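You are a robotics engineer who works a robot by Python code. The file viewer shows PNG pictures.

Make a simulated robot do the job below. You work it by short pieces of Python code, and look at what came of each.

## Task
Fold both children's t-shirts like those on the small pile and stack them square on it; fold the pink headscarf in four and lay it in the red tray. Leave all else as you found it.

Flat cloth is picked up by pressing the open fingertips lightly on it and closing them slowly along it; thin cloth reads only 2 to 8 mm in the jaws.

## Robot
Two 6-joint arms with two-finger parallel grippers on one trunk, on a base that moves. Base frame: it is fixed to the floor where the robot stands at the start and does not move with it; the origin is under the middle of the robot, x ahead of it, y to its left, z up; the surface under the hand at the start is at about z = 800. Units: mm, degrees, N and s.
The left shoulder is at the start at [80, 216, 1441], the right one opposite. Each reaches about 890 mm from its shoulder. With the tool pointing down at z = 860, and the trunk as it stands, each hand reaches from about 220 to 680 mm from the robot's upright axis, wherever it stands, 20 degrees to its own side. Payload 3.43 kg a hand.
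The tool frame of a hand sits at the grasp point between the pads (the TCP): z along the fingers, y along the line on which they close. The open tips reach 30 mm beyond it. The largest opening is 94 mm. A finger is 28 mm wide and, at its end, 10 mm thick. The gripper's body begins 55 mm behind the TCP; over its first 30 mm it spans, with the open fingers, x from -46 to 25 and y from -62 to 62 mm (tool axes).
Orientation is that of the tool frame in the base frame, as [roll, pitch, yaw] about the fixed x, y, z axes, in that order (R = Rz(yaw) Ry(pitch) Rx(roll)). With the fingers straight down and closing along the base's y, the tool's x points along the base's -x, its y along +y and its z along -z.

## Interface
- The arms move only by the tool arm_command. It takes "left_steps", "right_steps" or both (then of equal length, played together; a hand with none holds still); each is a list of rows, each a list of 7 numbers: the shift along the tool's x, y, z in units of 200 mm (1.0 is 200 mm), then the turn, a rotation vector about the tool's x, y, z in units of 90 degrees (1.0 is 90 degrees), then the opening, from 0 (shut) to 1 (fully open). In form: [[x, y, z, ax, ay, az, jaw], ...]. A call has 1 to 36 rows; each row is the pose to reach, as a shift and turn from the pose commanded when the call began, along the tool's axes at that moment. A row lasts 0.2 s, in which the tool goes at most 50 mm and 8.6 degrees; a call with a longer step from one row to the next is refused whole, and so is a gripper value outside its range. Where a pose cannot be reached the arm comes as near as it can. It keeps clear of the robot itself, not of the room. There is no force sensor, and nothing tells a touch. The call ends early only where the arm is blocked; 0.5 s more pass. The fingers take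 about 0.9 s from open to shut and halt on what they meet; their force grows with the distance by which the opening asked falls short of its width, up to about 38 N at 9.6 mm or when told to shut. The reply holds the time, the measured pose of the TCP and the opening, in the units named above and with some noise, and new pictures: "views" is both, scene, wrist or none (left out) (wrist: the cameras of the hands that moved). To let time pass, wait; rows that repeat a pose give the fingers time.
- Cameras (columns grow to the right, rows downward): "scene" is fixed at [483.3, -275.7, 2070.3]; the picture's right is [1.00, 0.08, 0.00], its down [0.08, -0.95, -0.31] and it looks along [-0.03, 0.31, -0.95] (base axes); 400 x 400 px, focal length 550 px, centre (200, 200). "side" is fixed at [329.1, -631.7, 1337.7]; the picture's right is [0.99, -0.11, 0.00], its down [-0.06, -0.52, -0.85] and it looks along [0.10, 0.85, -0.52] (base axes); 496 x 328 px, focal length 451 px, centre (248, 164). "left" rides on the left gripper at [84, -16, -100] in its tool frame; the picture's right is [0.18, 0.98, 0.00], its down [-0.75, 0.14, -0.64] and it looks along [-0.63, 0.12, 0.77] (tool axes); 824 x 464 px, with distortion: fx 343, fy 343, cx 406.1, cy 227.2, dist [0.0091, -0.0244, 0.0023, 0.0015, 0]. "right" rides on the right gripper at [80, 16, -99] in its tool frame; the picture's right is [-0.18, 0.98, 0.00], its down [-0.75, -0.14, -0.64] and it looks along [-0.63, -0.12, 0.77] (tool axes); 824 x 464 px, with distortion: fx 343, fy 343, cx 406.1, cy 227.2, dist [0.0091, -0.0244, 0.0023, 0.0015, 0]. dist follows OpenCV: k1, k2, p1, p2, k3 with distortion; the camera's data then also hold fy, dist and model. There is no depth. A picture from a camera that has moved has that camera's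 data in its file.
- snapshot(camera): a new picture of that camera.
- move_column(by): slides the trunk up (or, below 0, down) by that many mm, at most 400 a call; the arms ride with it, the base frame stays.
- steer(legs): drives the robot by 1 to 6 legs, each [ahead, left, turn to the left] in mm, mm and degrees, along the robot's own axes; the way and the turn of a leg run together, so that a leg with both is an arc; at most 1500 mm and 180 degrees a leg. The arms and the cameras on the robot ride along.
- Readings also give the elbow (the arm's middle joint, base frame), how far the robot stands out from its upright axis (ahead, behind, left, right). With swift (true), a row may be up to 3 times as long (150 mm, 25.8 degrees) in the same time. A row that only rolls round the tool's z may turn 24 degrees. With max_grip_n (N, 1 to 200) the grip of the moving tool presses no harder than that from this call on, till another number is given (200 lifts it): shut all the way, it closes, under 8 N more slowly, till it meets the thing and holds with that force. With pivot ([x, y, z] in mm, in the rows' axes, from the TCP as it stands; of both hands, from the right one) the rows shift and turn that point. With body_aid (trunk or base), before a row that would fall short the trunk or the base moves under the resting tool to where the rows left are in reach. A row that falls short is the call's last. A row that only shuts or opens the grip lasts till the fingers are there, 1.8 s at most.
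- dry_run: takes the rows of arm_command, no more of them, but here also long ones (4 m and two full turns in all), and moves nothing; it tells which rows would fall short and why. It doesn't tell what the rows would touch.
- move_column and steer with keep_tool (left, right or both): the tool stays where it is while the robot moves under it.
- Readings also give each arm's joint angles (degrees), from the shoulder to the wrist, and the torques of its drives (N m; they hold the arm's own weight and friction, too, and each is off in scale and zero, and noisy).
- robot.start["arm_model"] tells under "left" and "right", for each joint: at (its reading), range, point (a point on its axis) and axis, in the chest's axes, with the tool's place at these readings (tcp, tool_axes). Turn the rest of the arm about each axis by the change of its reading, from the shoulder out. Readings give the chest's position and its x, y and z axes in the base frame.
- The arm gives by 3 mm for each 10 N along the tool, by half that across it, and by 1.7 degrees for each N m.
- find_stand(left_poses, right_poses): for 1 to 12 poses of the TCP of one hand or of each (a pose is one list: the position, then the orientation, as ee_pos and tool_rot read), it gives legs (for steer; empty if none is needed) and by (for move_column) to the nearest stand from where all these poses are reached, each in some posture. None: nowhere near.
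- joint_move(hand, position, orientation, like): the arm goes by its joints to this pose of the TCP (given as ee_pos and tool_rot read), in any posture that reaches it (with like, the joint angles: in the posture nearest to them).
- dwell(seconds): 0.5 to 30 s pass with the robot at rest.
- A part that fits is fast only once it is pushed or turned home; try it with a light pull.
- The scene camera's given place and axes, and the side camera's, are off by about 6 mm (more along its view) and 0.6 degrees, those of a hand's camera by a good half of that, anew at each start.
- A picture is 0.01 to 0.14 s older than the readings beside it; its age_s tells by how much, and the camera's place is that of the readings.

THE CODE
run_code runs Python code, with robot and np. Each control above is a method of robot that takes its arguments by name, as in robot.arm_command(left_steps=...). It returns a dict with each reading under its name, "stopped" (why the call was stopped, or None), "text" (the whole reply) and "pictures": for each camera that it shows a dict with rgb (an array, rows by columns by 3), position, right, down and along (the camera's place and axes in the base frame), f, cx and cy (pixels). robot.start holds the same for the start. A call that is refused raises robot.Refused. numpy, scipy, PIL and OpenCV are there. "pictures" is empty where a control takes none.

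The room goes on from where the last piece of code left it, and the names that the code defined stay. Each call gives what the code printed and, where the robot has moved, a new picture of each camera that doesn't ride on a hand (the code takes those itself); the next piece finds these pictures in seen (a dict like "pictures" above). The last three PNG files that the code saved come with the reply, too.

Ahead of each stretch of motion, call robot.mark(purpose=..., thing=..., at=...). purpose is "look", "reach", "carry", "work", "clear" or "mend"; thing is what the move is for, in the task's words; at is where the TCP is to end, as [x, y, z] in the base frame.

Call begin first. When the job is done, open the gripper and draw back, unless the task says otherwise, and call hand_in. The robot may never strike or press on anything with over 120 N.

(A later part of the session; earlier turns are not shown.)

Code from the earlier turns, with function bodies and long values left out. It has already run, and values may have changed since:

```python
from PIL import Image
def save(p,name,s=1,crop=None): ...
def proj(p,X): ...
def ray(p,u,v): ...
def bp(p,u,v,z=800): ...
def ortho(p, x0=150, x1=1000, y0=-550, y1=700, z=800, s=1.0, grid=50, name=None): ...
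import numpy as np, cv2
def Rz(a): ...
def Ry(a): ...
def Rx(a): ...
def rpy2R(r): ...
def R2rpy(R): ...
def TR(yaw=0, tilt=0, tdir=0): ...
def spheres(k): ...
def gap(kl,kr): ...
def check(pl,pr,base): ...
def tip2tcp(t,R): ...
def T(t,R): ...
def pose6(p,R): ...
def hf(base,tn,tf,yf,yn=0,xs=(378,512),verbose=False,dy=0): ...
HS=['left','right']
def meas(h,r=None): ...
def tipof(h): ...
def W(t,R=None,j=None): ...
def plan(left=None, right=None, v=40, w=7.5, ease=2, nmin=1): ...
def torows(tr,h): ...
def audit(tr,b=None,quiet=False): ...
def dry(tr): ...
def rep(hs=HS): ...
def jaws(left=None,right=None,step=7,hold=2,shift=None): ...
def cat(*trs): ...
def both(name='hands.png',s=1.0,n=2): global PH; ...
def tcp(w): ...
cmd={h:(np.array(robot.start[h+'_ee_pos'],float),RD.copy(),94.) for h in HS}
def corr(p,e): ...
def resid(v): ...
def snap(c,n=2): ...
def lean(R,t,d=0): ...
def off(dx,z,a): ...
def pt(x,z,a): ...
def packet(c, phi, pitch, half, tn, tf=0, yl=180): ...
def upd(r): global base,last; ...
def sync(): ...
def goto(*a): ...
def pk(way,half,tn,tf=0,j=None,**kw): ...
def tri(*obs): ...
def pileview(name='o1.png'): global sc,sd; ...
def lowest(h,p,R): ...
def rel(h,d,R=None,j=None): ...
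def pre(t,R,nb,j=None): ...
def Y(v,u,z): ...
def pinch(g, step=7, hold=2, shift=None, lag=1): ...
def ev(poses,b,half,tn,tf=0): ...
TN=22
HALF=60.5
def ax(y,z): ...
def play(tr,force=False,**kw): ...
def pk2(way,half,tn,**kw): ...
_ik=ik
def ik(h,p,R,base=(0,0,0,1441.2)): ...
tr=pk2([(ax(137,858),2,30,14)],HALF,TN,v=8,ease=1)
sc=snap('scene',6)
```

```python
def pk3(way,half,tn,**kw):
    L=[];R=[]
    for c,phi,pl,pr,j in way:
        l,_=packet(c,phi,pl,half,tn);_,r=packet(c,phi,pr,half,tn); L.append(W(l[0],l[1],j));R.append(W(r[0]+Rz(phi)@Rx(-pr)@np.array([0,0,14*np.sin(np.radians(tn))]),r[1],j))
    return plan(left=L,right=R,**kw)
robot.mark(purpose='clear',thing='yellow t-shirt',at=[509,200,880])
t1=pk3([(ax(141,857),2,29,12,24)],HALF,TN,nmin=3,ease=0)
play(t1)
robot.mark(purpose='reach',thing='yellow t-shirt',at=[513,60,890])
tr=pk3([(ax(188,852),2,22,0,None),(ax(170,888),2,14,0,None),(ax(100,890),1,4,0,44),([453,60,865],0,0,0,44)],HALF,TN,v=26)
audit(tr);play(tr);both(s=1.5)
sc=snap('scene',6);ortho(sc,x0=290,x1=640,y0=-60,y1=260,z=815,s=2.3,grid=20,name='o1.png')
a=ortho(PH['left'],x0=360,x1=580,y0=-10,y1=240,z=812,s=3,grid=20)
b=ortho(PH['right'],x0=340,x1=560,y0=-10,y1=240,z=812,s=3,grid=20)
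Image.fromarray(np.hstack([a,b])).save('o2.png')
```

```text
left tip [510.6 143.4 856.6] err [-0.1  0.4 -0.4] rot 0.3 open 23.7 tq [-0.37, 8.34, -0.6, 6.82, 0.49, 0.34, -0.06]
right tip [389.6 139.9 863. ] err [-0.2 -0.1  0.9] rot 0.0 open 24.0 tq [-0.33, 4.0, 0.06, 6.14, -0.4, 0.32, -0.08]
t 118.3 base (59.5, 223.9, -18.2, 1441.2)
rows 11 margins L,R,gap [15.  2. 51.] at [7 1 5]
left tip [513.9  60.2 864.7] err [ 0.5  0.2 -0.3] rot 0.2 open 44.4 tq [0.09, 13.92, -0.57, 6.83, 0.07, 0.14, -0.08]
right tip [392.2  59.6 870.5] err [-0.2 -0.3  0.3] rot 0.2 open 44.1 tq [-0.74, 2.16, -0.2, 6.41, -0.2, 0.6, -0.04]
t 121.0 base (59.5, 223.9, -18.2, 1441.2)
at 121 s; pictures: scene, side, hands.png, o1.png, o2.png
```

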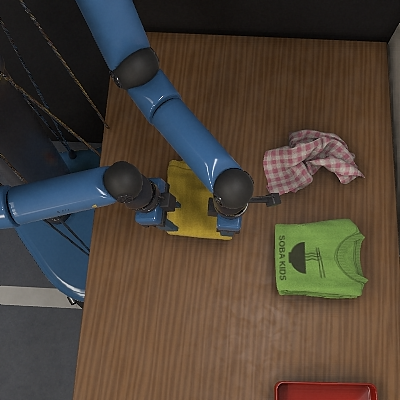

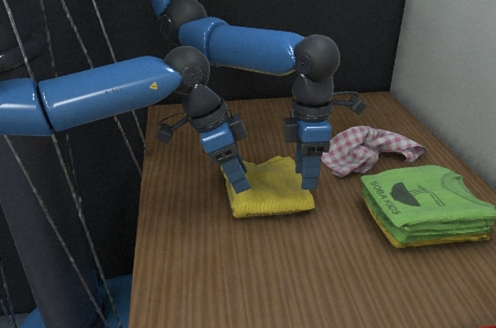

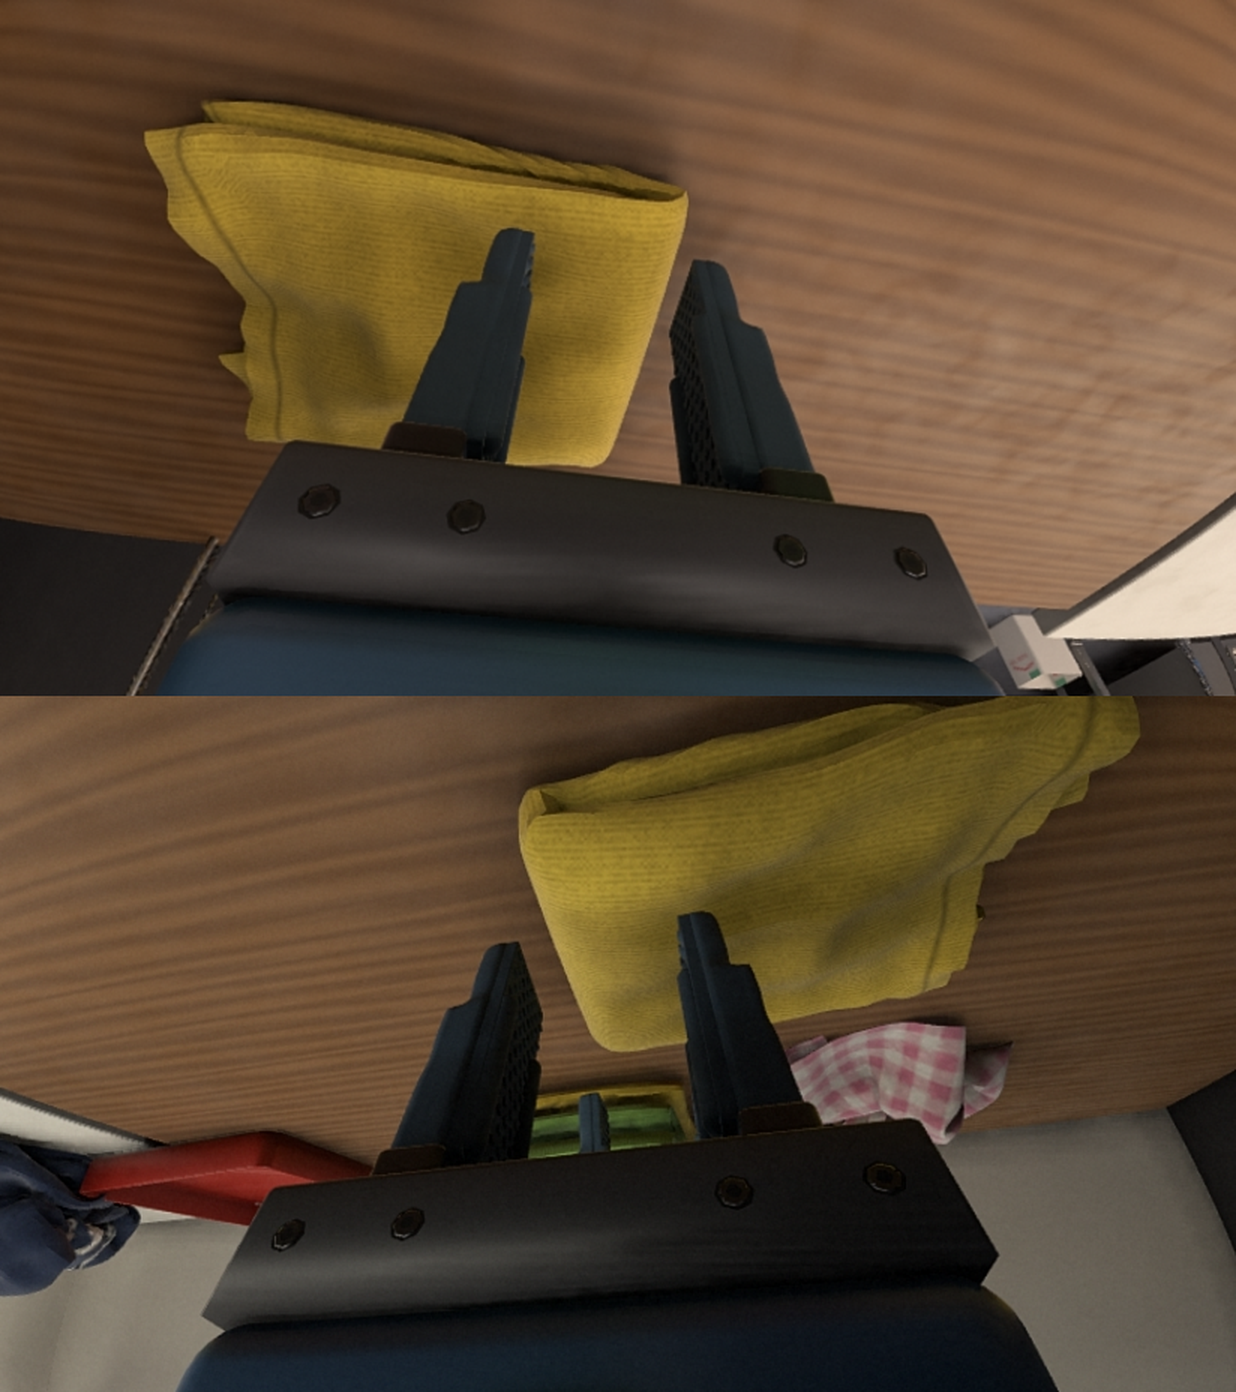

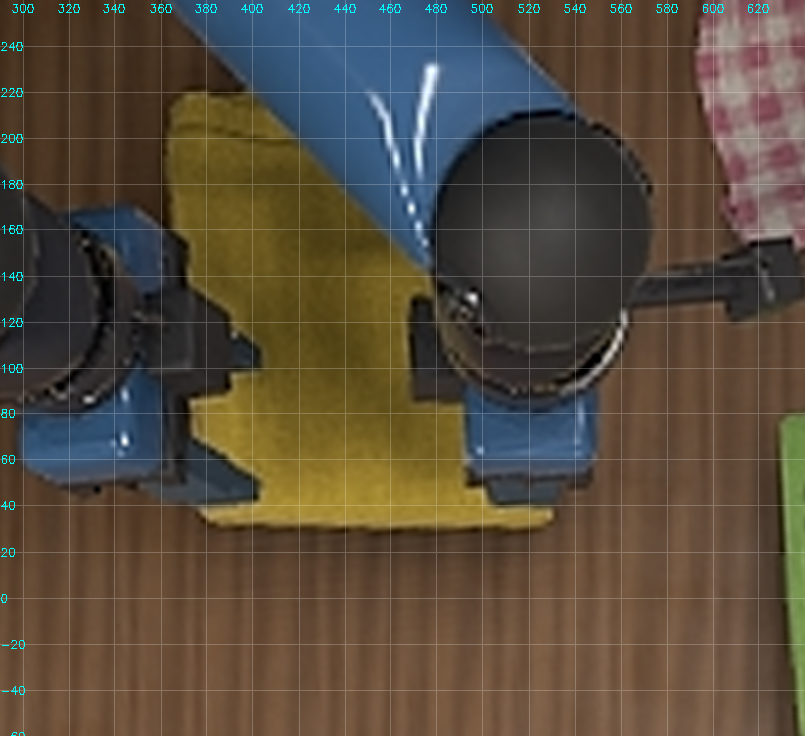

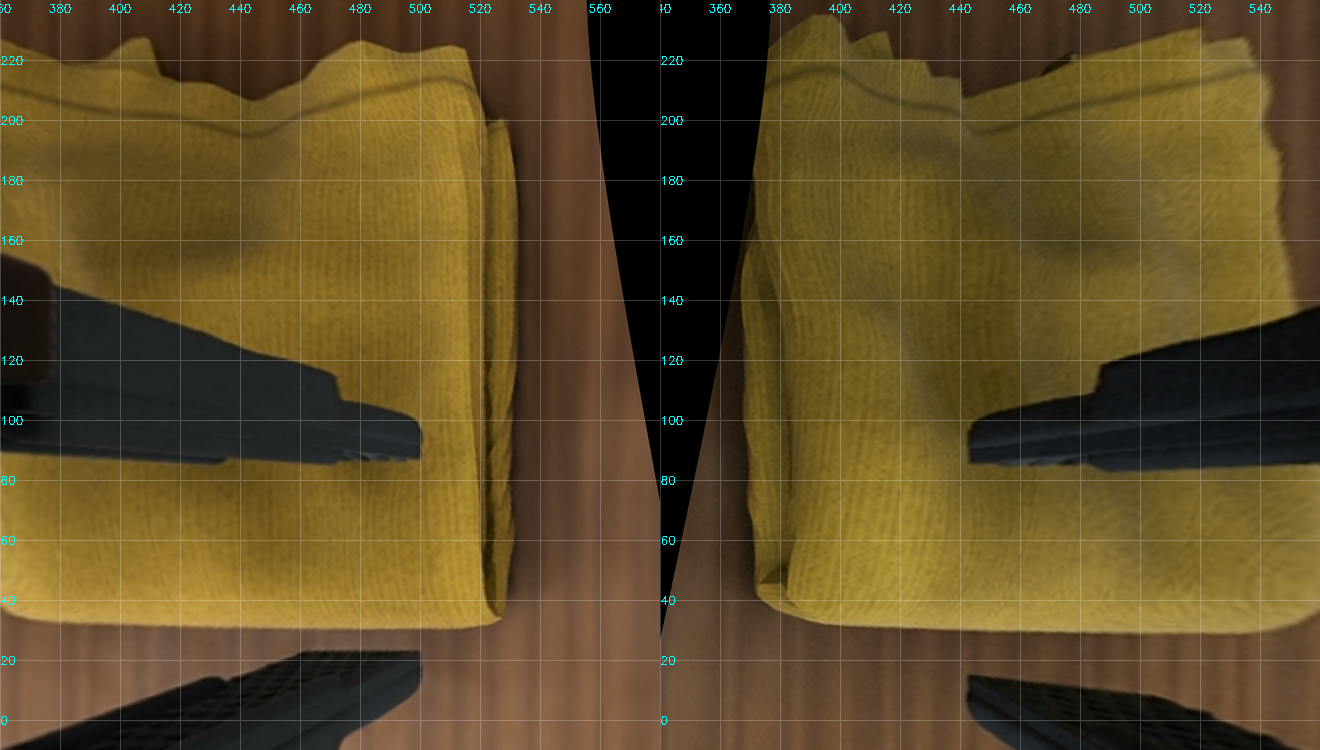

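```python
HALF=58.5
gl,gr=packet([453,58.5,803],-0.5,0,HALF,TN)
robot.mark(purpose='reach',thing='yellow t-shirt',at=[511,58,835])
tr=plan(left=[W([*gl[0][:2],832],gl[1],40),W([*gl[0][:2],804.3],gl[1])],right=[W([*gr[0][:2],838],gr[1],40),W([*gr[0][:2],809.3],gr[1])],v=16)
audit(tr);play(tr);both('h0.png',s=1.5)
```

```text
rows 6 margins L,R,gap [20. 25. 56.] at [0 0 5]
left tip [512.   57.5 808.2] err [ 0.5 -0.5  3.9] rot 0.0 open 40.5 tq [-0.03, 9.95, -0.53, 3.75, -0.01, 0.11, -0.05]
right tip [394.4  59.1 812. ] err [-0.2  0.2  2.7] rot 0.2 open 39.9 tq [-1.02, 0.67, -0.05, 3.94, 0.06, 0.01, -0.11]
t 122.7 base (57.4, 224.4, -18.2, 1441.5)
at 123 s; pictures: scene, side, h0.png
```

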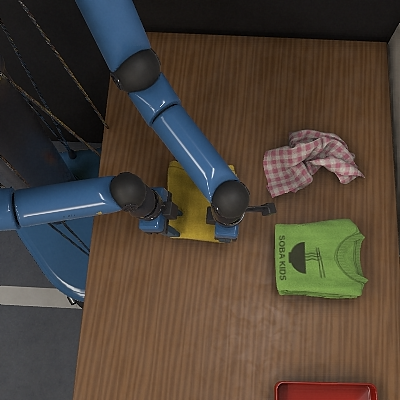

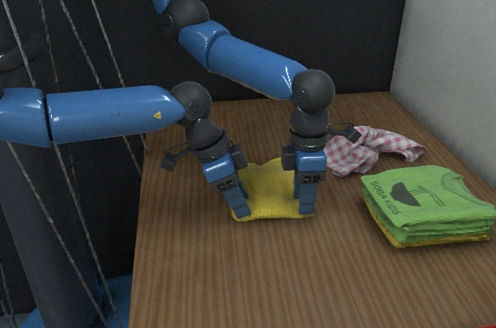

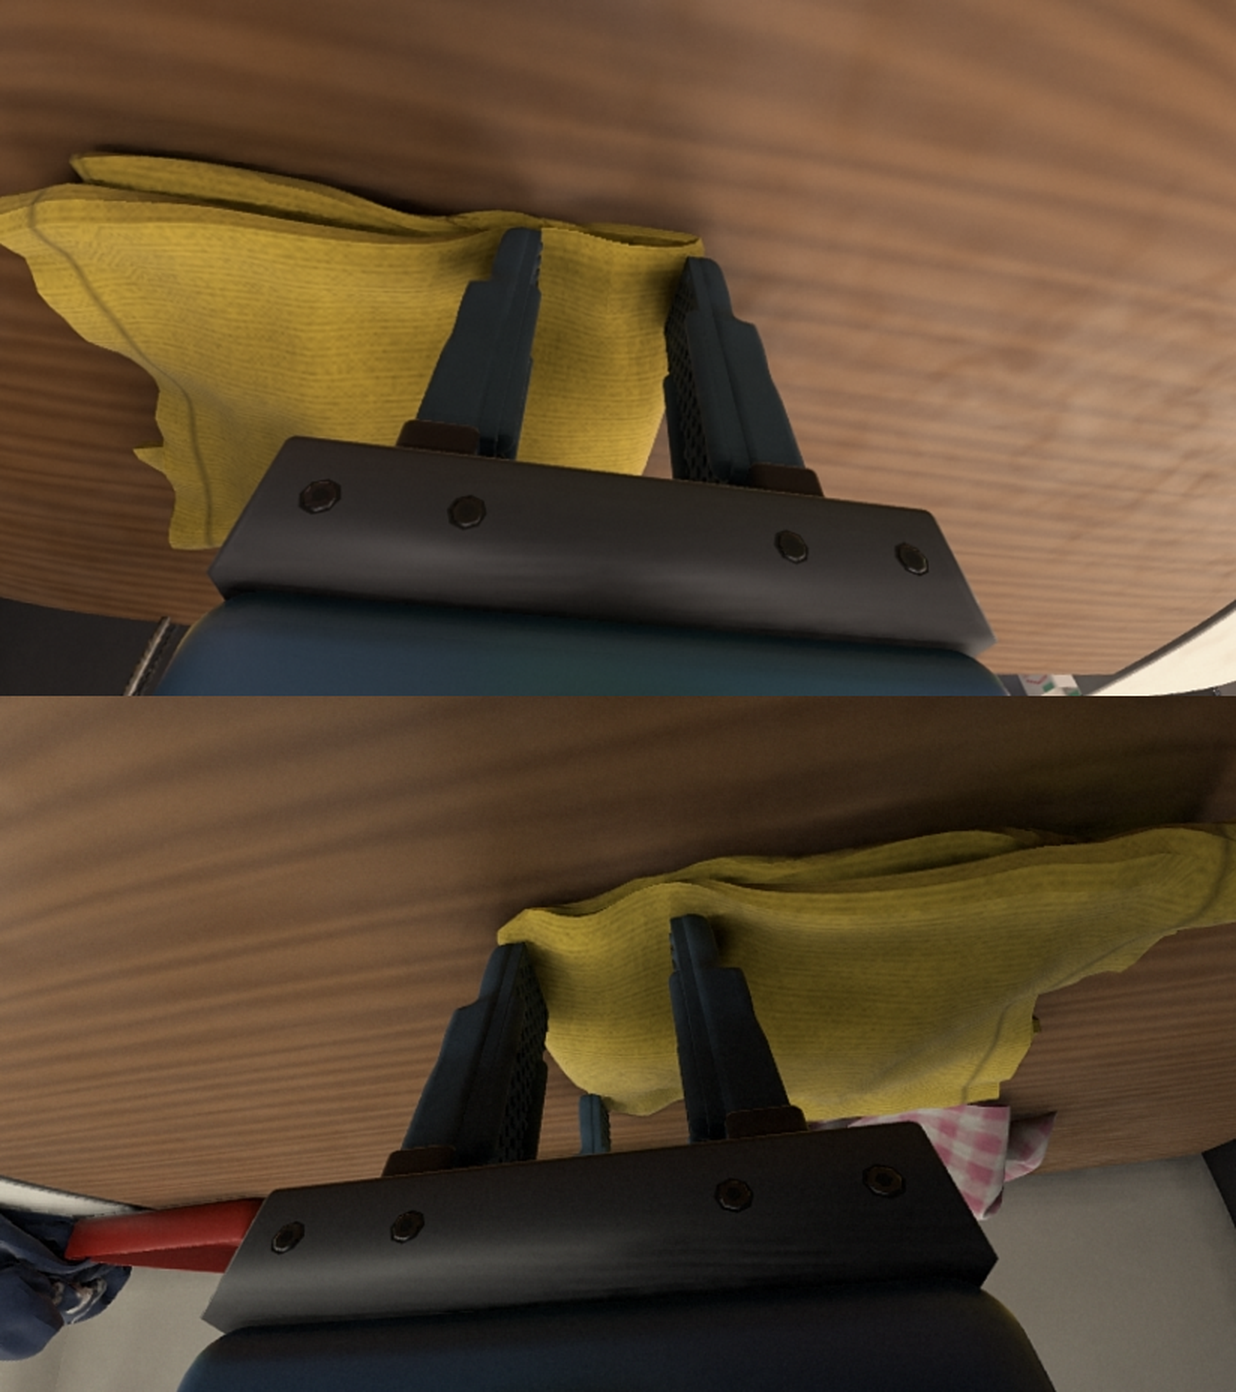

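```python
play(pinch(HS,step=7,hold=1,shift={'left':[0,10,0.8],'right':[0,10,0]},lag=0)); both(s=1.5)
save(snap('side',4),'o2.png',7,(200,130,340,240))
```

```text
left tip [511.4  65.9 809.4] err [-0.1 -1.8  4.3] rot 0.5 open 5.7 tq [0.08, 9.47, -0.6, 3.59, -0.36, 0.09, -0.04]
right tip [394.6  68.5 812.4] err [-0.2 -0.5  3. ] rot 0.5 open 7.5 tq [-1.34, 0.45, -0.22, 3.67, 0.29, -0.16, -0.04]
t 124.5 base (57.7, 224.0, -18.2, 1441.3)
at 124 s; pictures: scene, side, hands.png, o2.png
```

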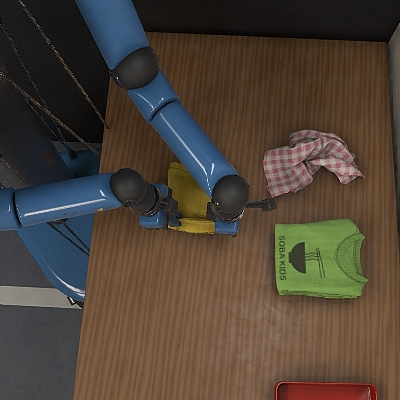

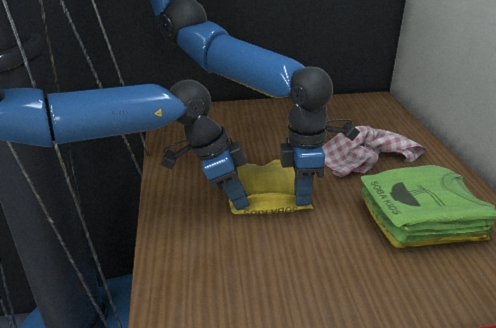

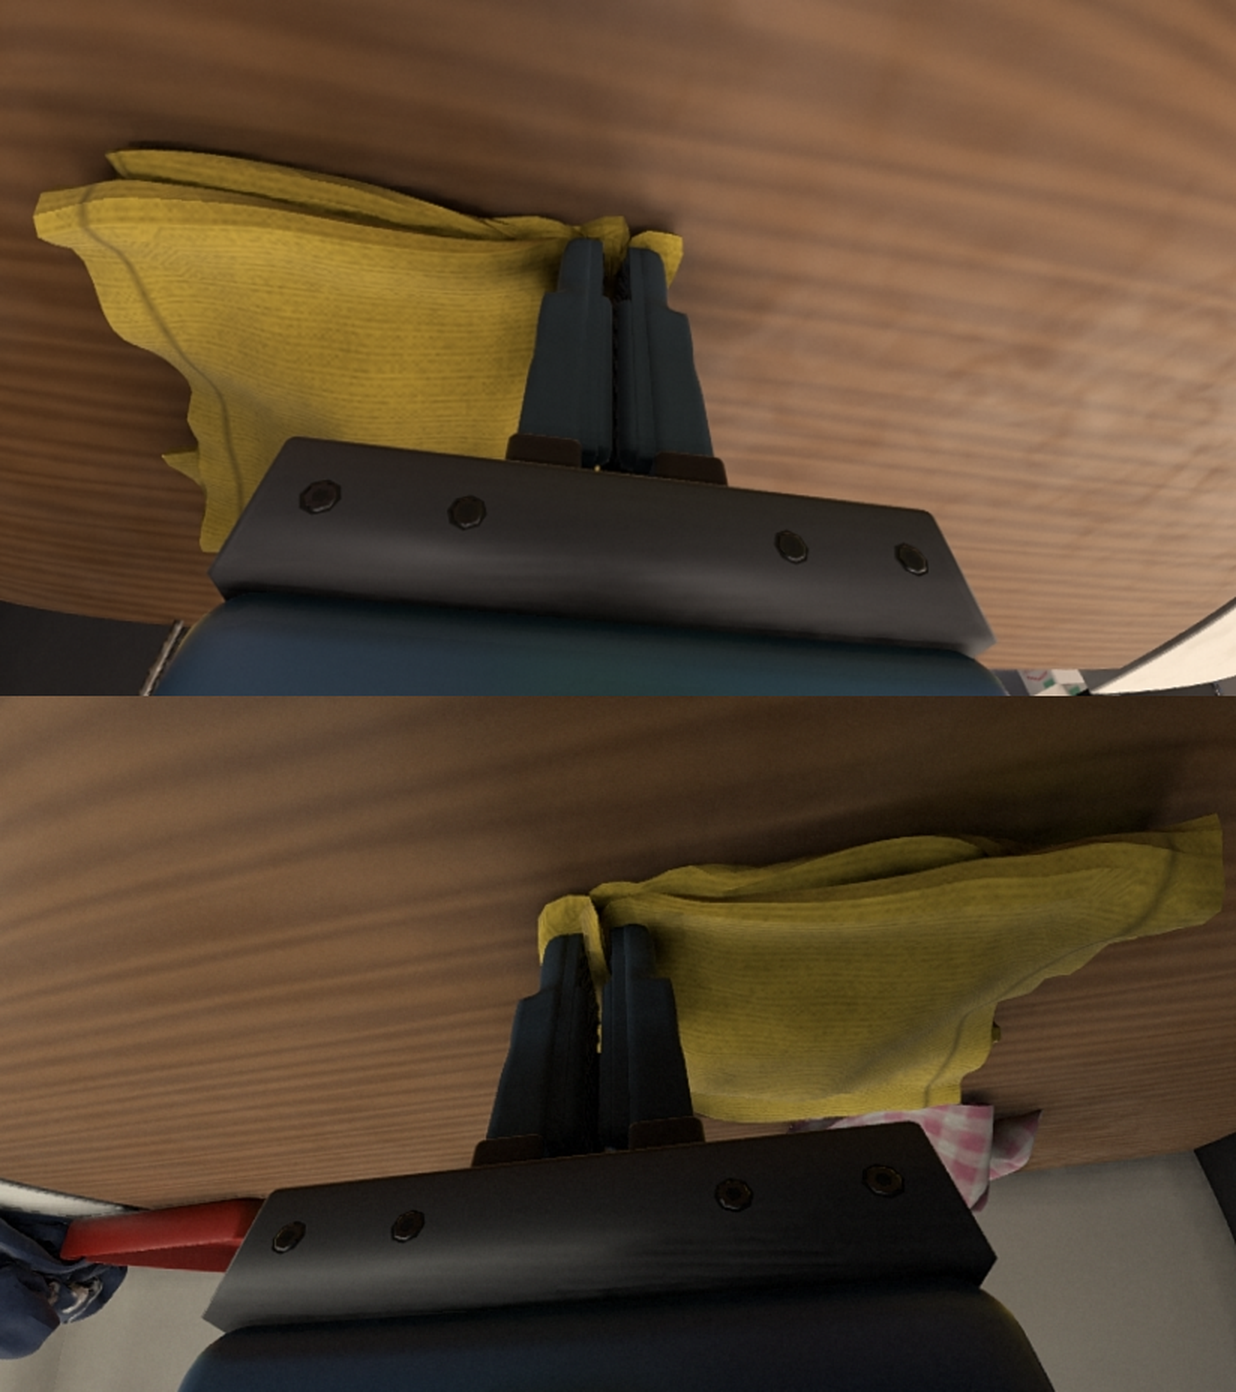

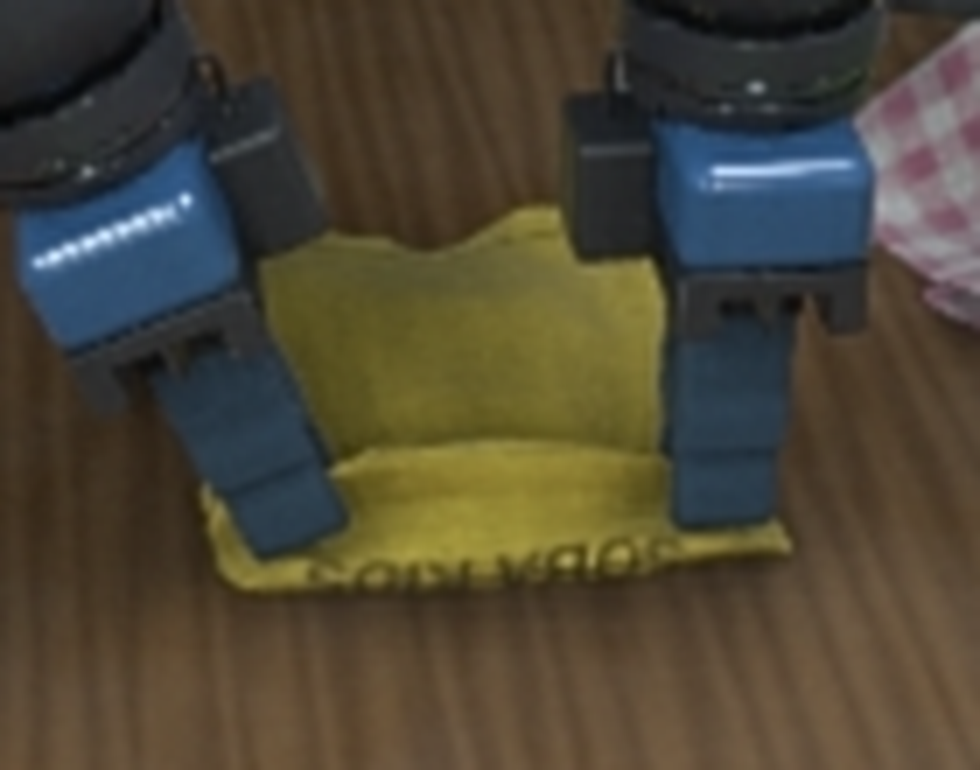

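```python
tr=pk([([454,72,850],-0.5,0),([458,78,930],0,8),([475,70,1010],8,24),([545,35,1050],35,36)],HALF+1,TN,v=28)
m=audit(tr)
robot.mark(purpose='carry',thing='yellow t-shirt',at=[584,84,1074])
play(tr);both(s=1.5)
sc=snap('scene',6);sd=snap('side',6)
save(sd,'o1.png',5,(240,40,450,240))
```

```text
rows 14 margins L,R,gap [10.  9. 40.] at [6 8 5]
left tip [ 594.1   69.7 1049.7] err [ 0.4  0.6 -0.3] rot 0.1 open 3.9 tq [0.31, 12.1, -0.58, 6.85, 0.02, 0.79, -0.03]
right tip [ 494.9    3.9 1053.8] err [ 0.5  0.6 -0.3] rot 0.4 open 6.6 tq [-0.61, 5.38, 0.12, 5.59, -0.38, 0.79, -0.09]
t 128.3 base (59.6, 223.9, -18.2, 1441.2)
at 129 s; pictures: scene, side, hands.png, o1.png
```

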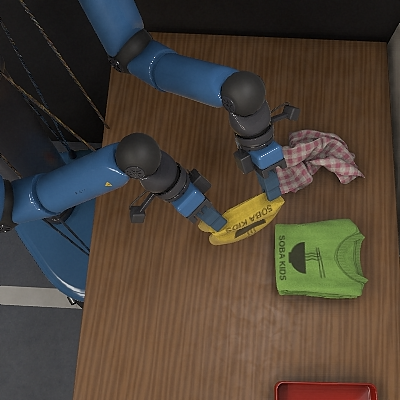

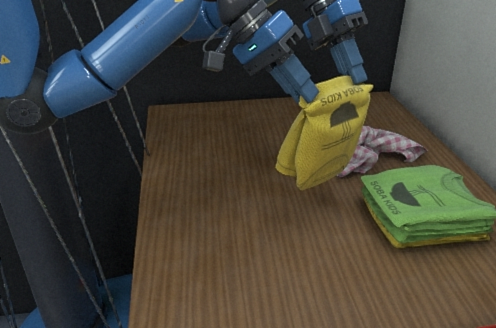

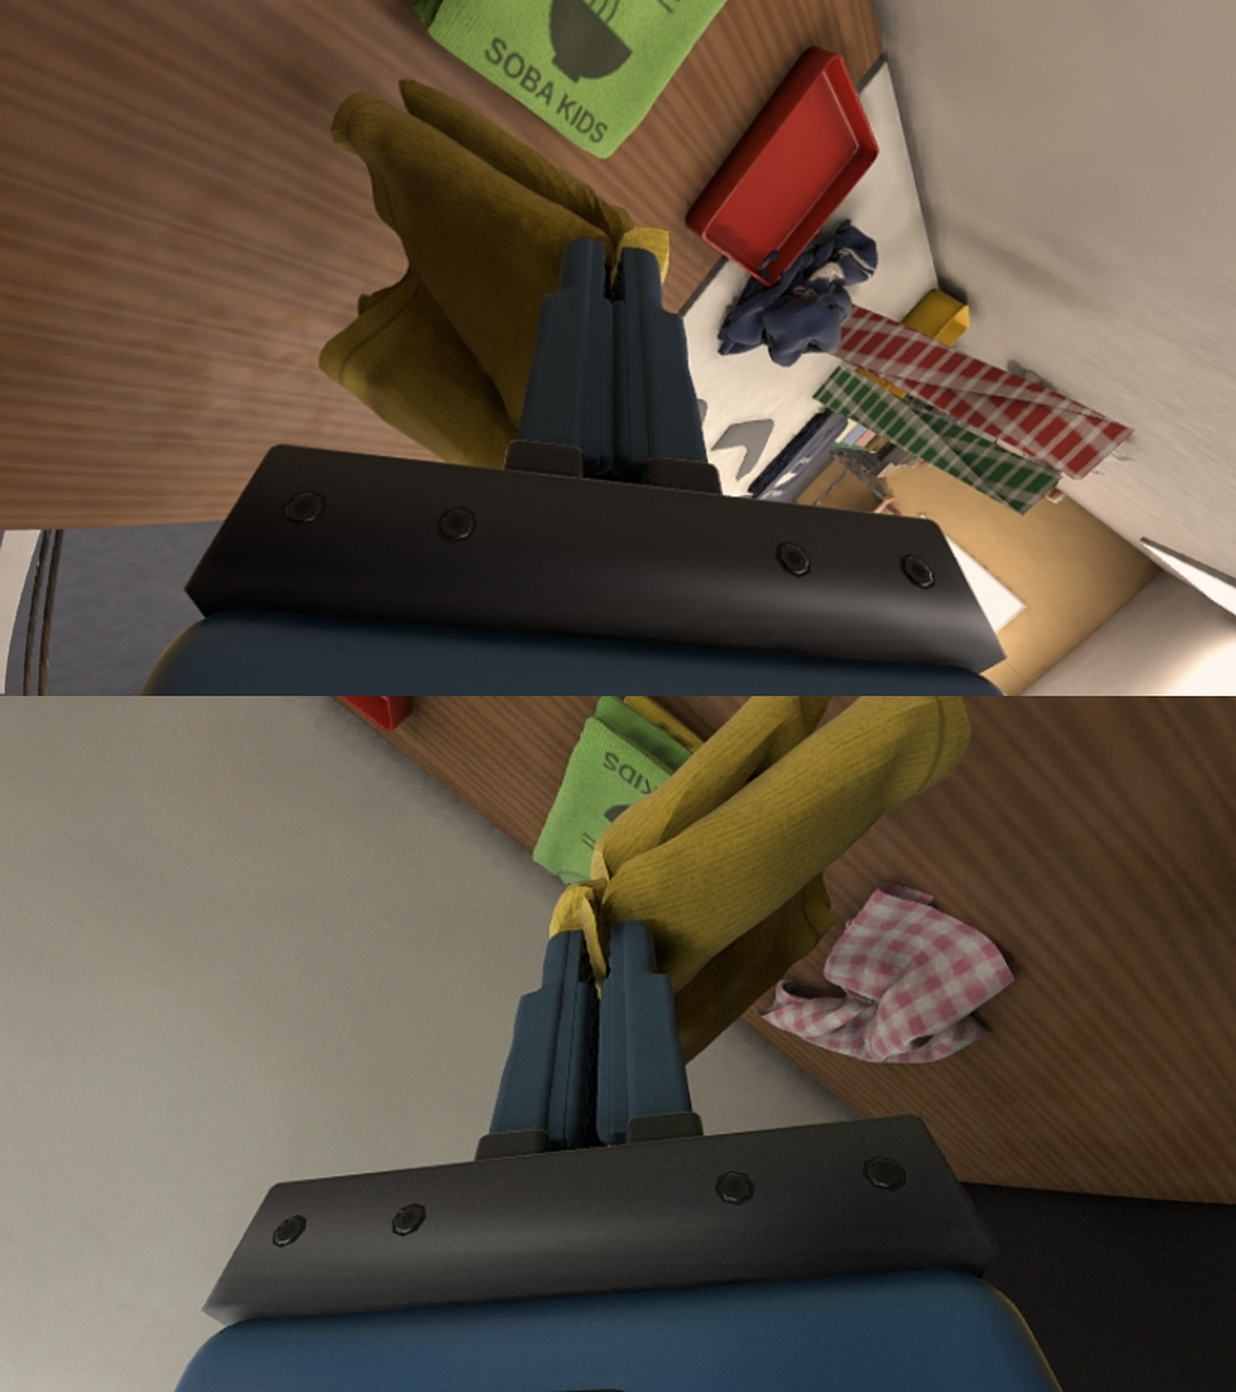

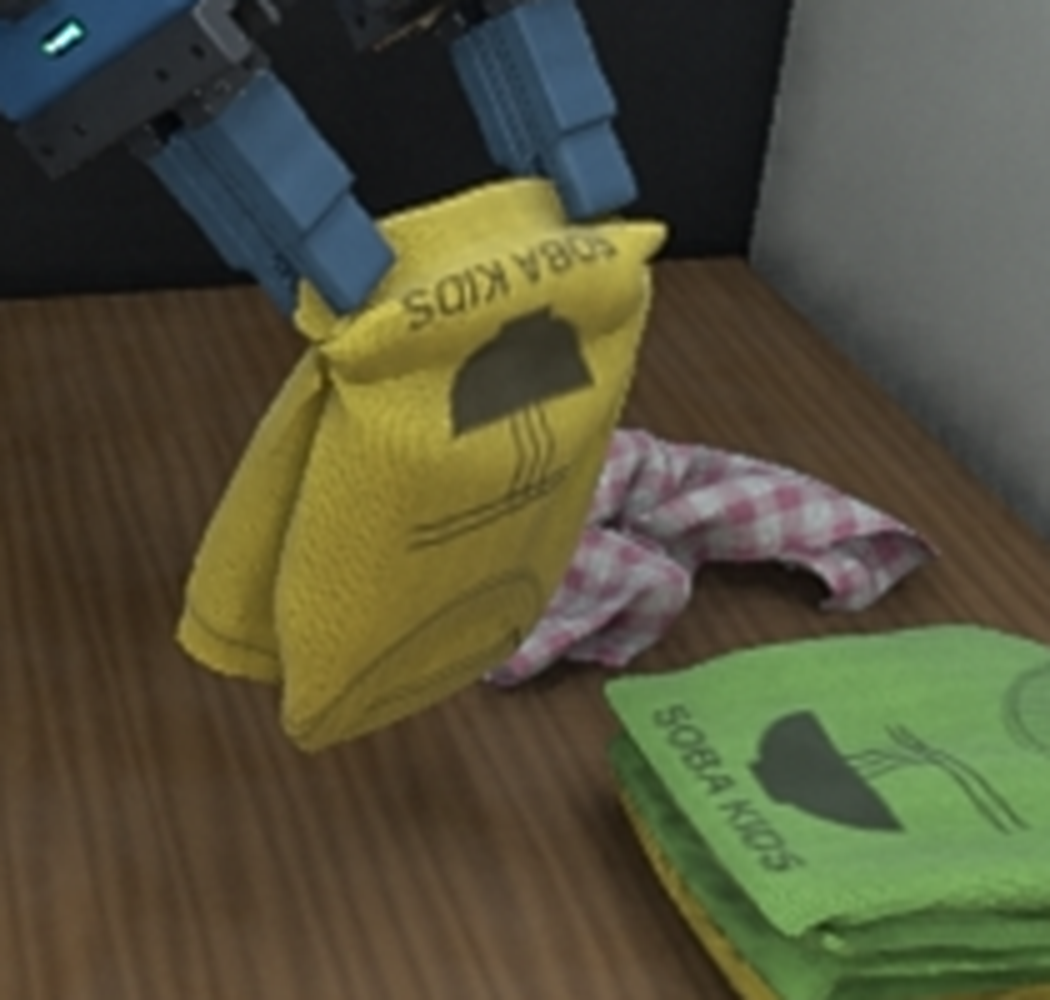

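```python
print('hem near',tri((sd,276,168),(PH['left'],213,239)))
print('collar near',tri((sd,301,190.4),(PH['left'],241,199)))
print('hem far',tri((PH['left'],223,87),(PH['right'],832/1.5,(922-696)/1.5)))
save(sc,'o1.png',9,(185,170,300,260))
pl=snap('left',6);pr=snap('right',6)
save(np.vstack([np.clip((pl['rgb'][30:330,180:480]/255.)**0.6*300,0,255),np.clip((pr['rgb'][0:260,350:650]/255.)**0.6*280,0,255)]),'o2.png',2.6)
```

```text
hem near (array([454. ,  44.2, 902.4]), [0.0, 0.1])
collar near (array([488.7,  21.1, 870. ]), [4.7, 9.6])
hem far (array([570.4,  99.3, 914.5]), [1.1, 0.8])
at 129 s; pictures: o1.png, o2.png
```

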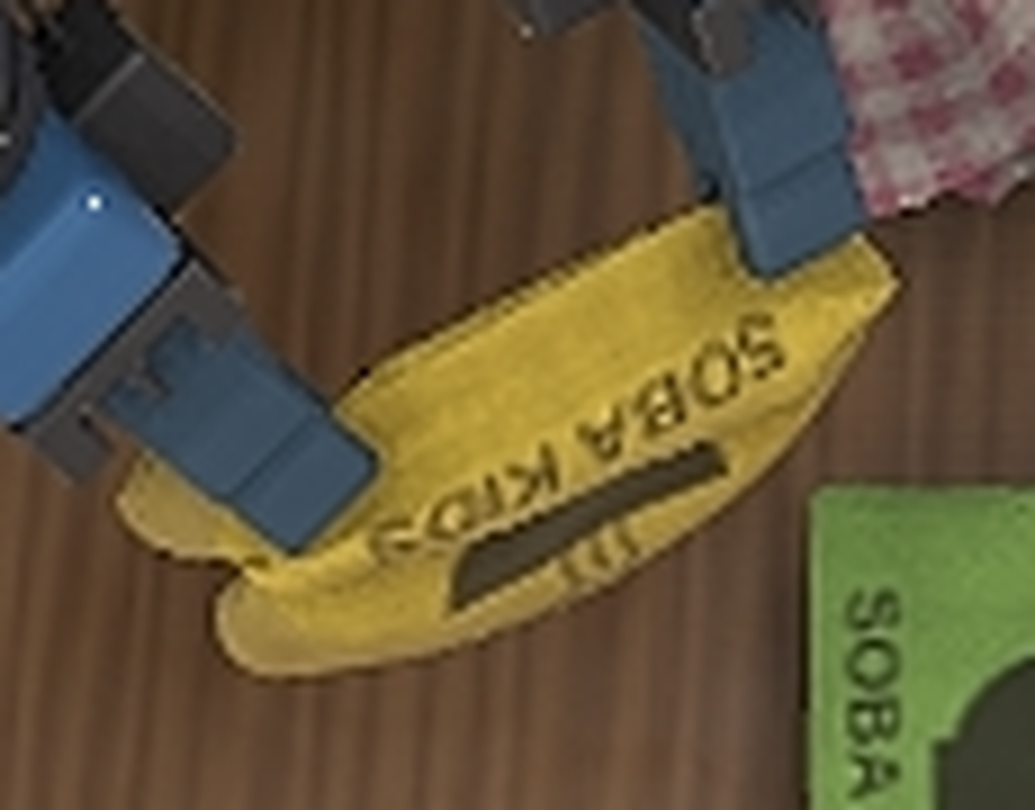

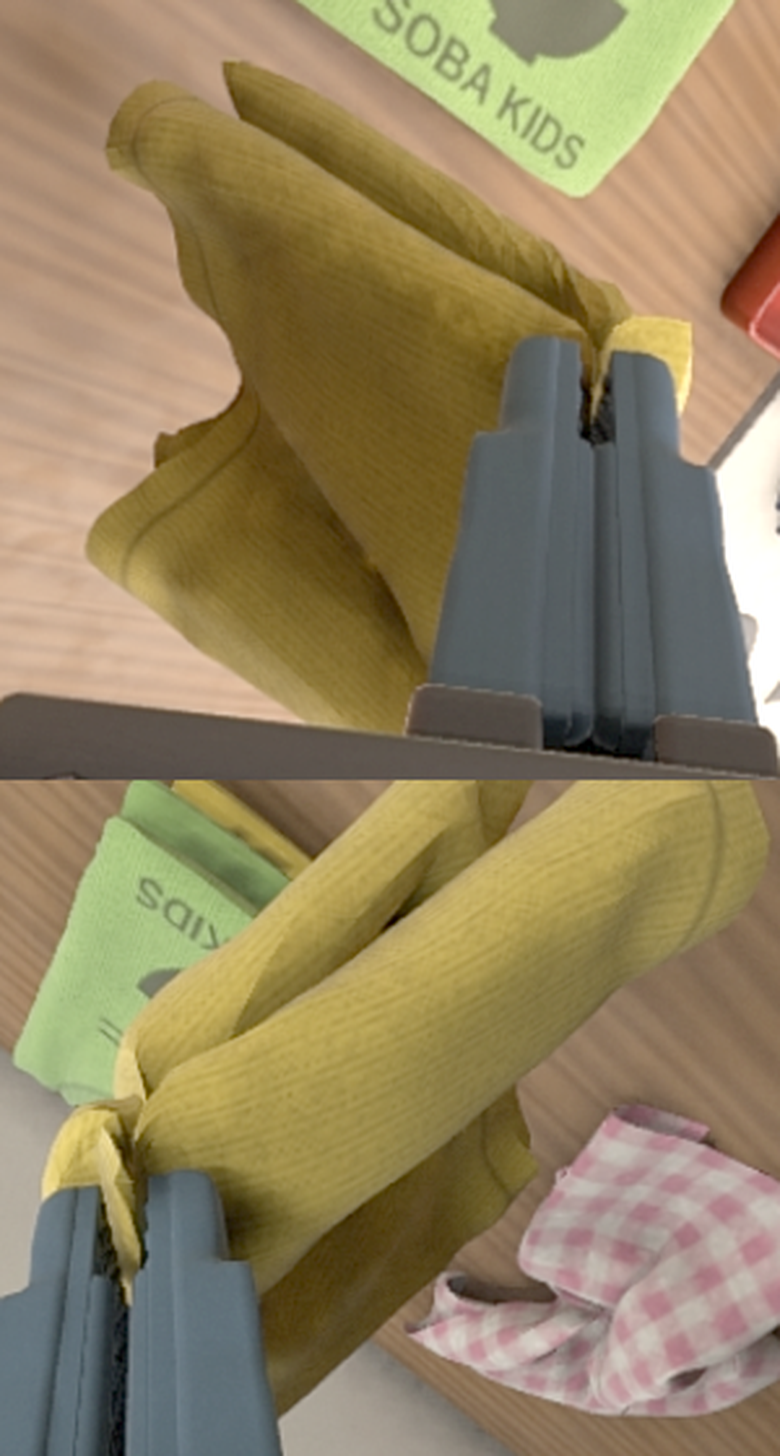

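```python
ims=[ortho(p,x0=600,x1=900,y0=-120,y1=120,z=z,s=2.6,grid=20) for p,z in [(sc,862),(sd,862),(sc,815),(sd,805)]]
Image.fromarray(np.vstack([np.hstack(ims[:2]),np.hstack(ims[2:])])).save('o2.png')
for pi in [52,56,60]:
    tr=pk([([690,5,1066],68,48),([845,-4,1066],92,pi)],60.5,12,v=30,ease=3)
    m=audit(tr);dry(tr)
```

```text
rows 15 margins L,R,gap [26. 13. 41.] at [ 0 14  9]
every row is in reach
rows 15 margins L,R,gap [26. 15. 41.] at [ 0 14  9]
every row is in reach
rows 15 margins L,R,gap [26. 16. 41.] at [ 0 14  9]
every row is in reach
at 129 s; pictures: scene, side, o2.png
```

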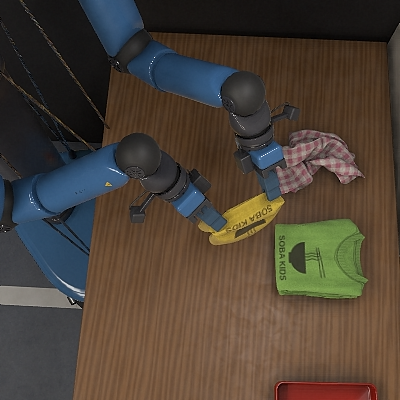

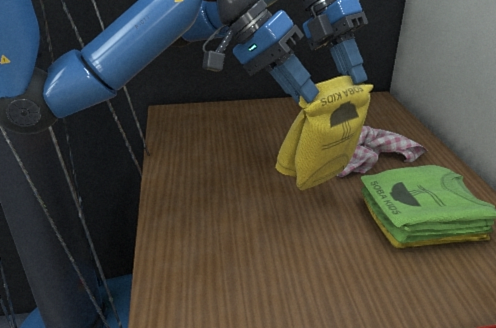

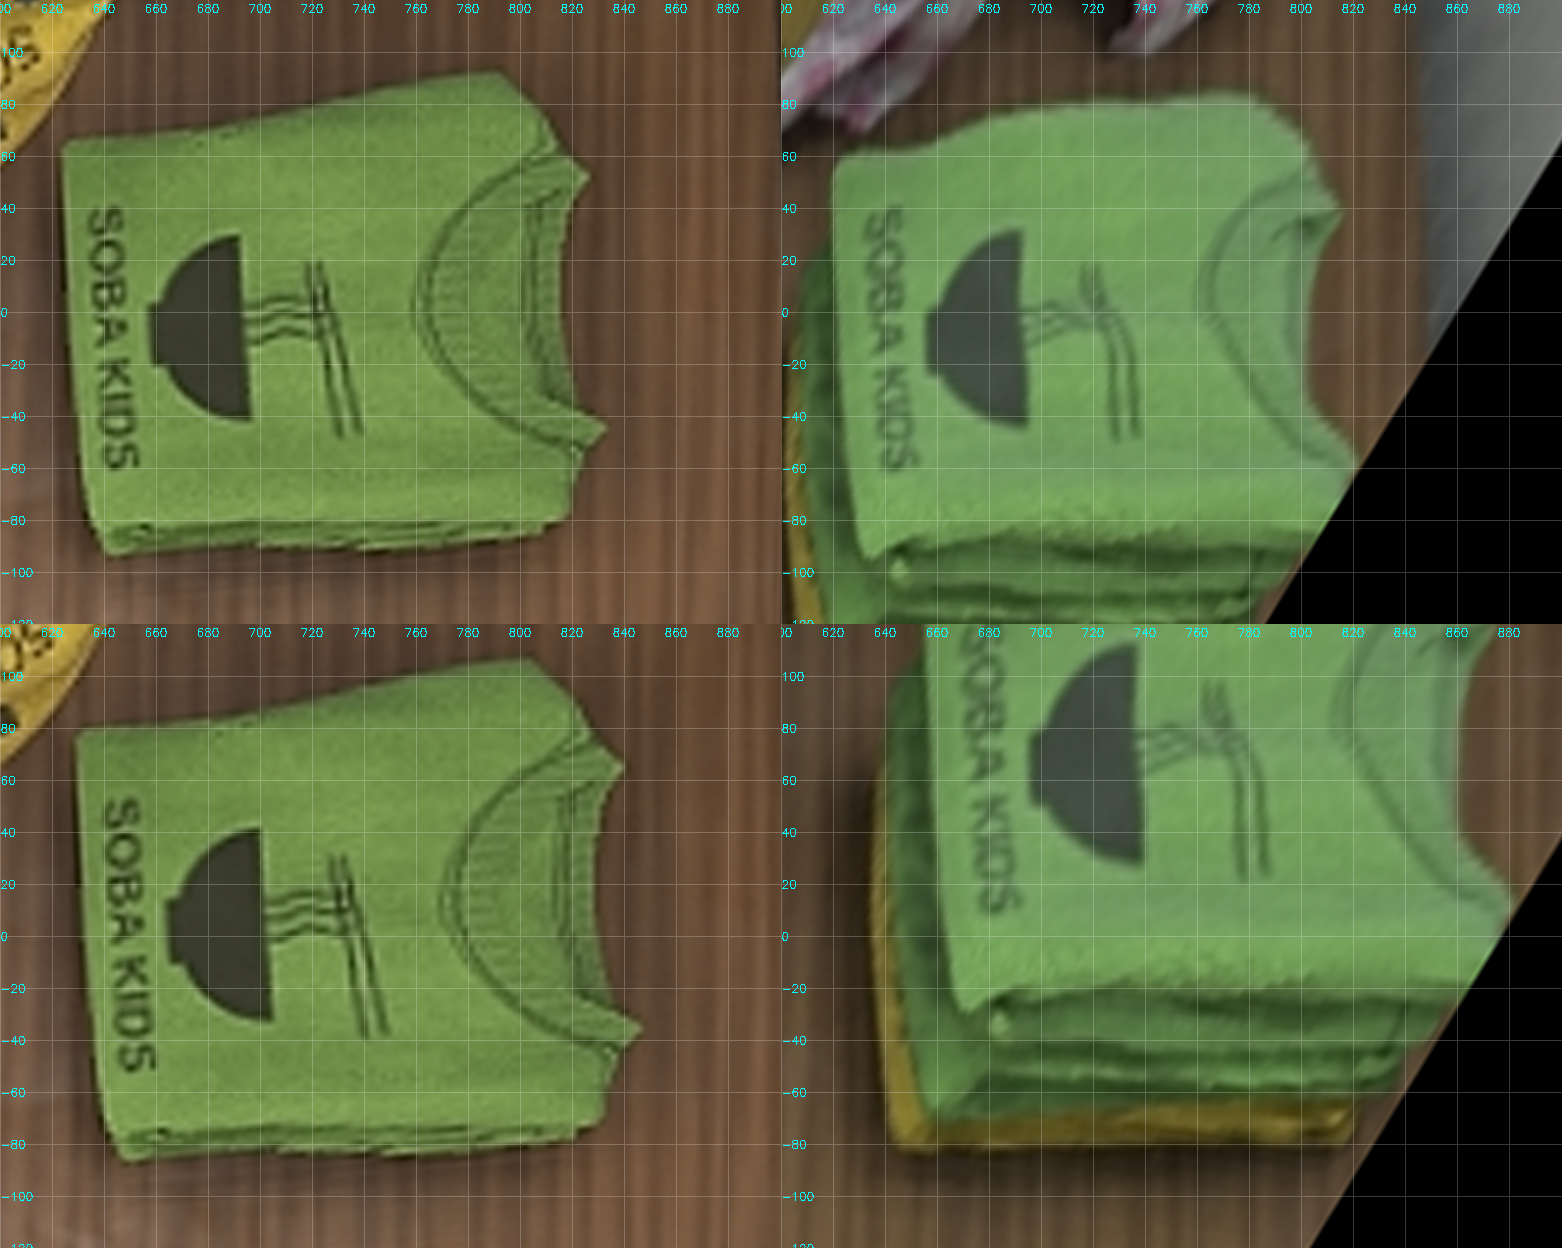

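```python
HALF=60.5;TN=12
tr=pk([([690,5,1066],68,46),([835,0,1064],93.5,50)],HALF,TN,v=30,ease=3)
m=audit(tr)
robot.mark(purpose='carry',thing='yellow t-shirt',at=[808,59,1083])
play(tr);both(s=1.5);pileview()
```

```text
rows 15 margins L,R,gap [26. 14. 40.] at [ 0 14  9]
left tip [ 831.7   60.6 1063.4] err [ 0.4  0.2 -0.6] rot 0.2 open 3.6 tq [0.45, 20.0, -0.52, 7.58, -0.7, 0.55, -0.07]
right tip [ 836.4  -60.4 1064.7] err [-0.   0.1 -1.1] rot 0.1 open 6.3 tq [0.76, 16.64, 0.17, 6.85, 0.06, 1.24, -0.1]
t 132.8 base (59.7, 223.6, -18.2, 1441.2)
at 134 s; pictures: scene, side, hands.png, o1.png
```

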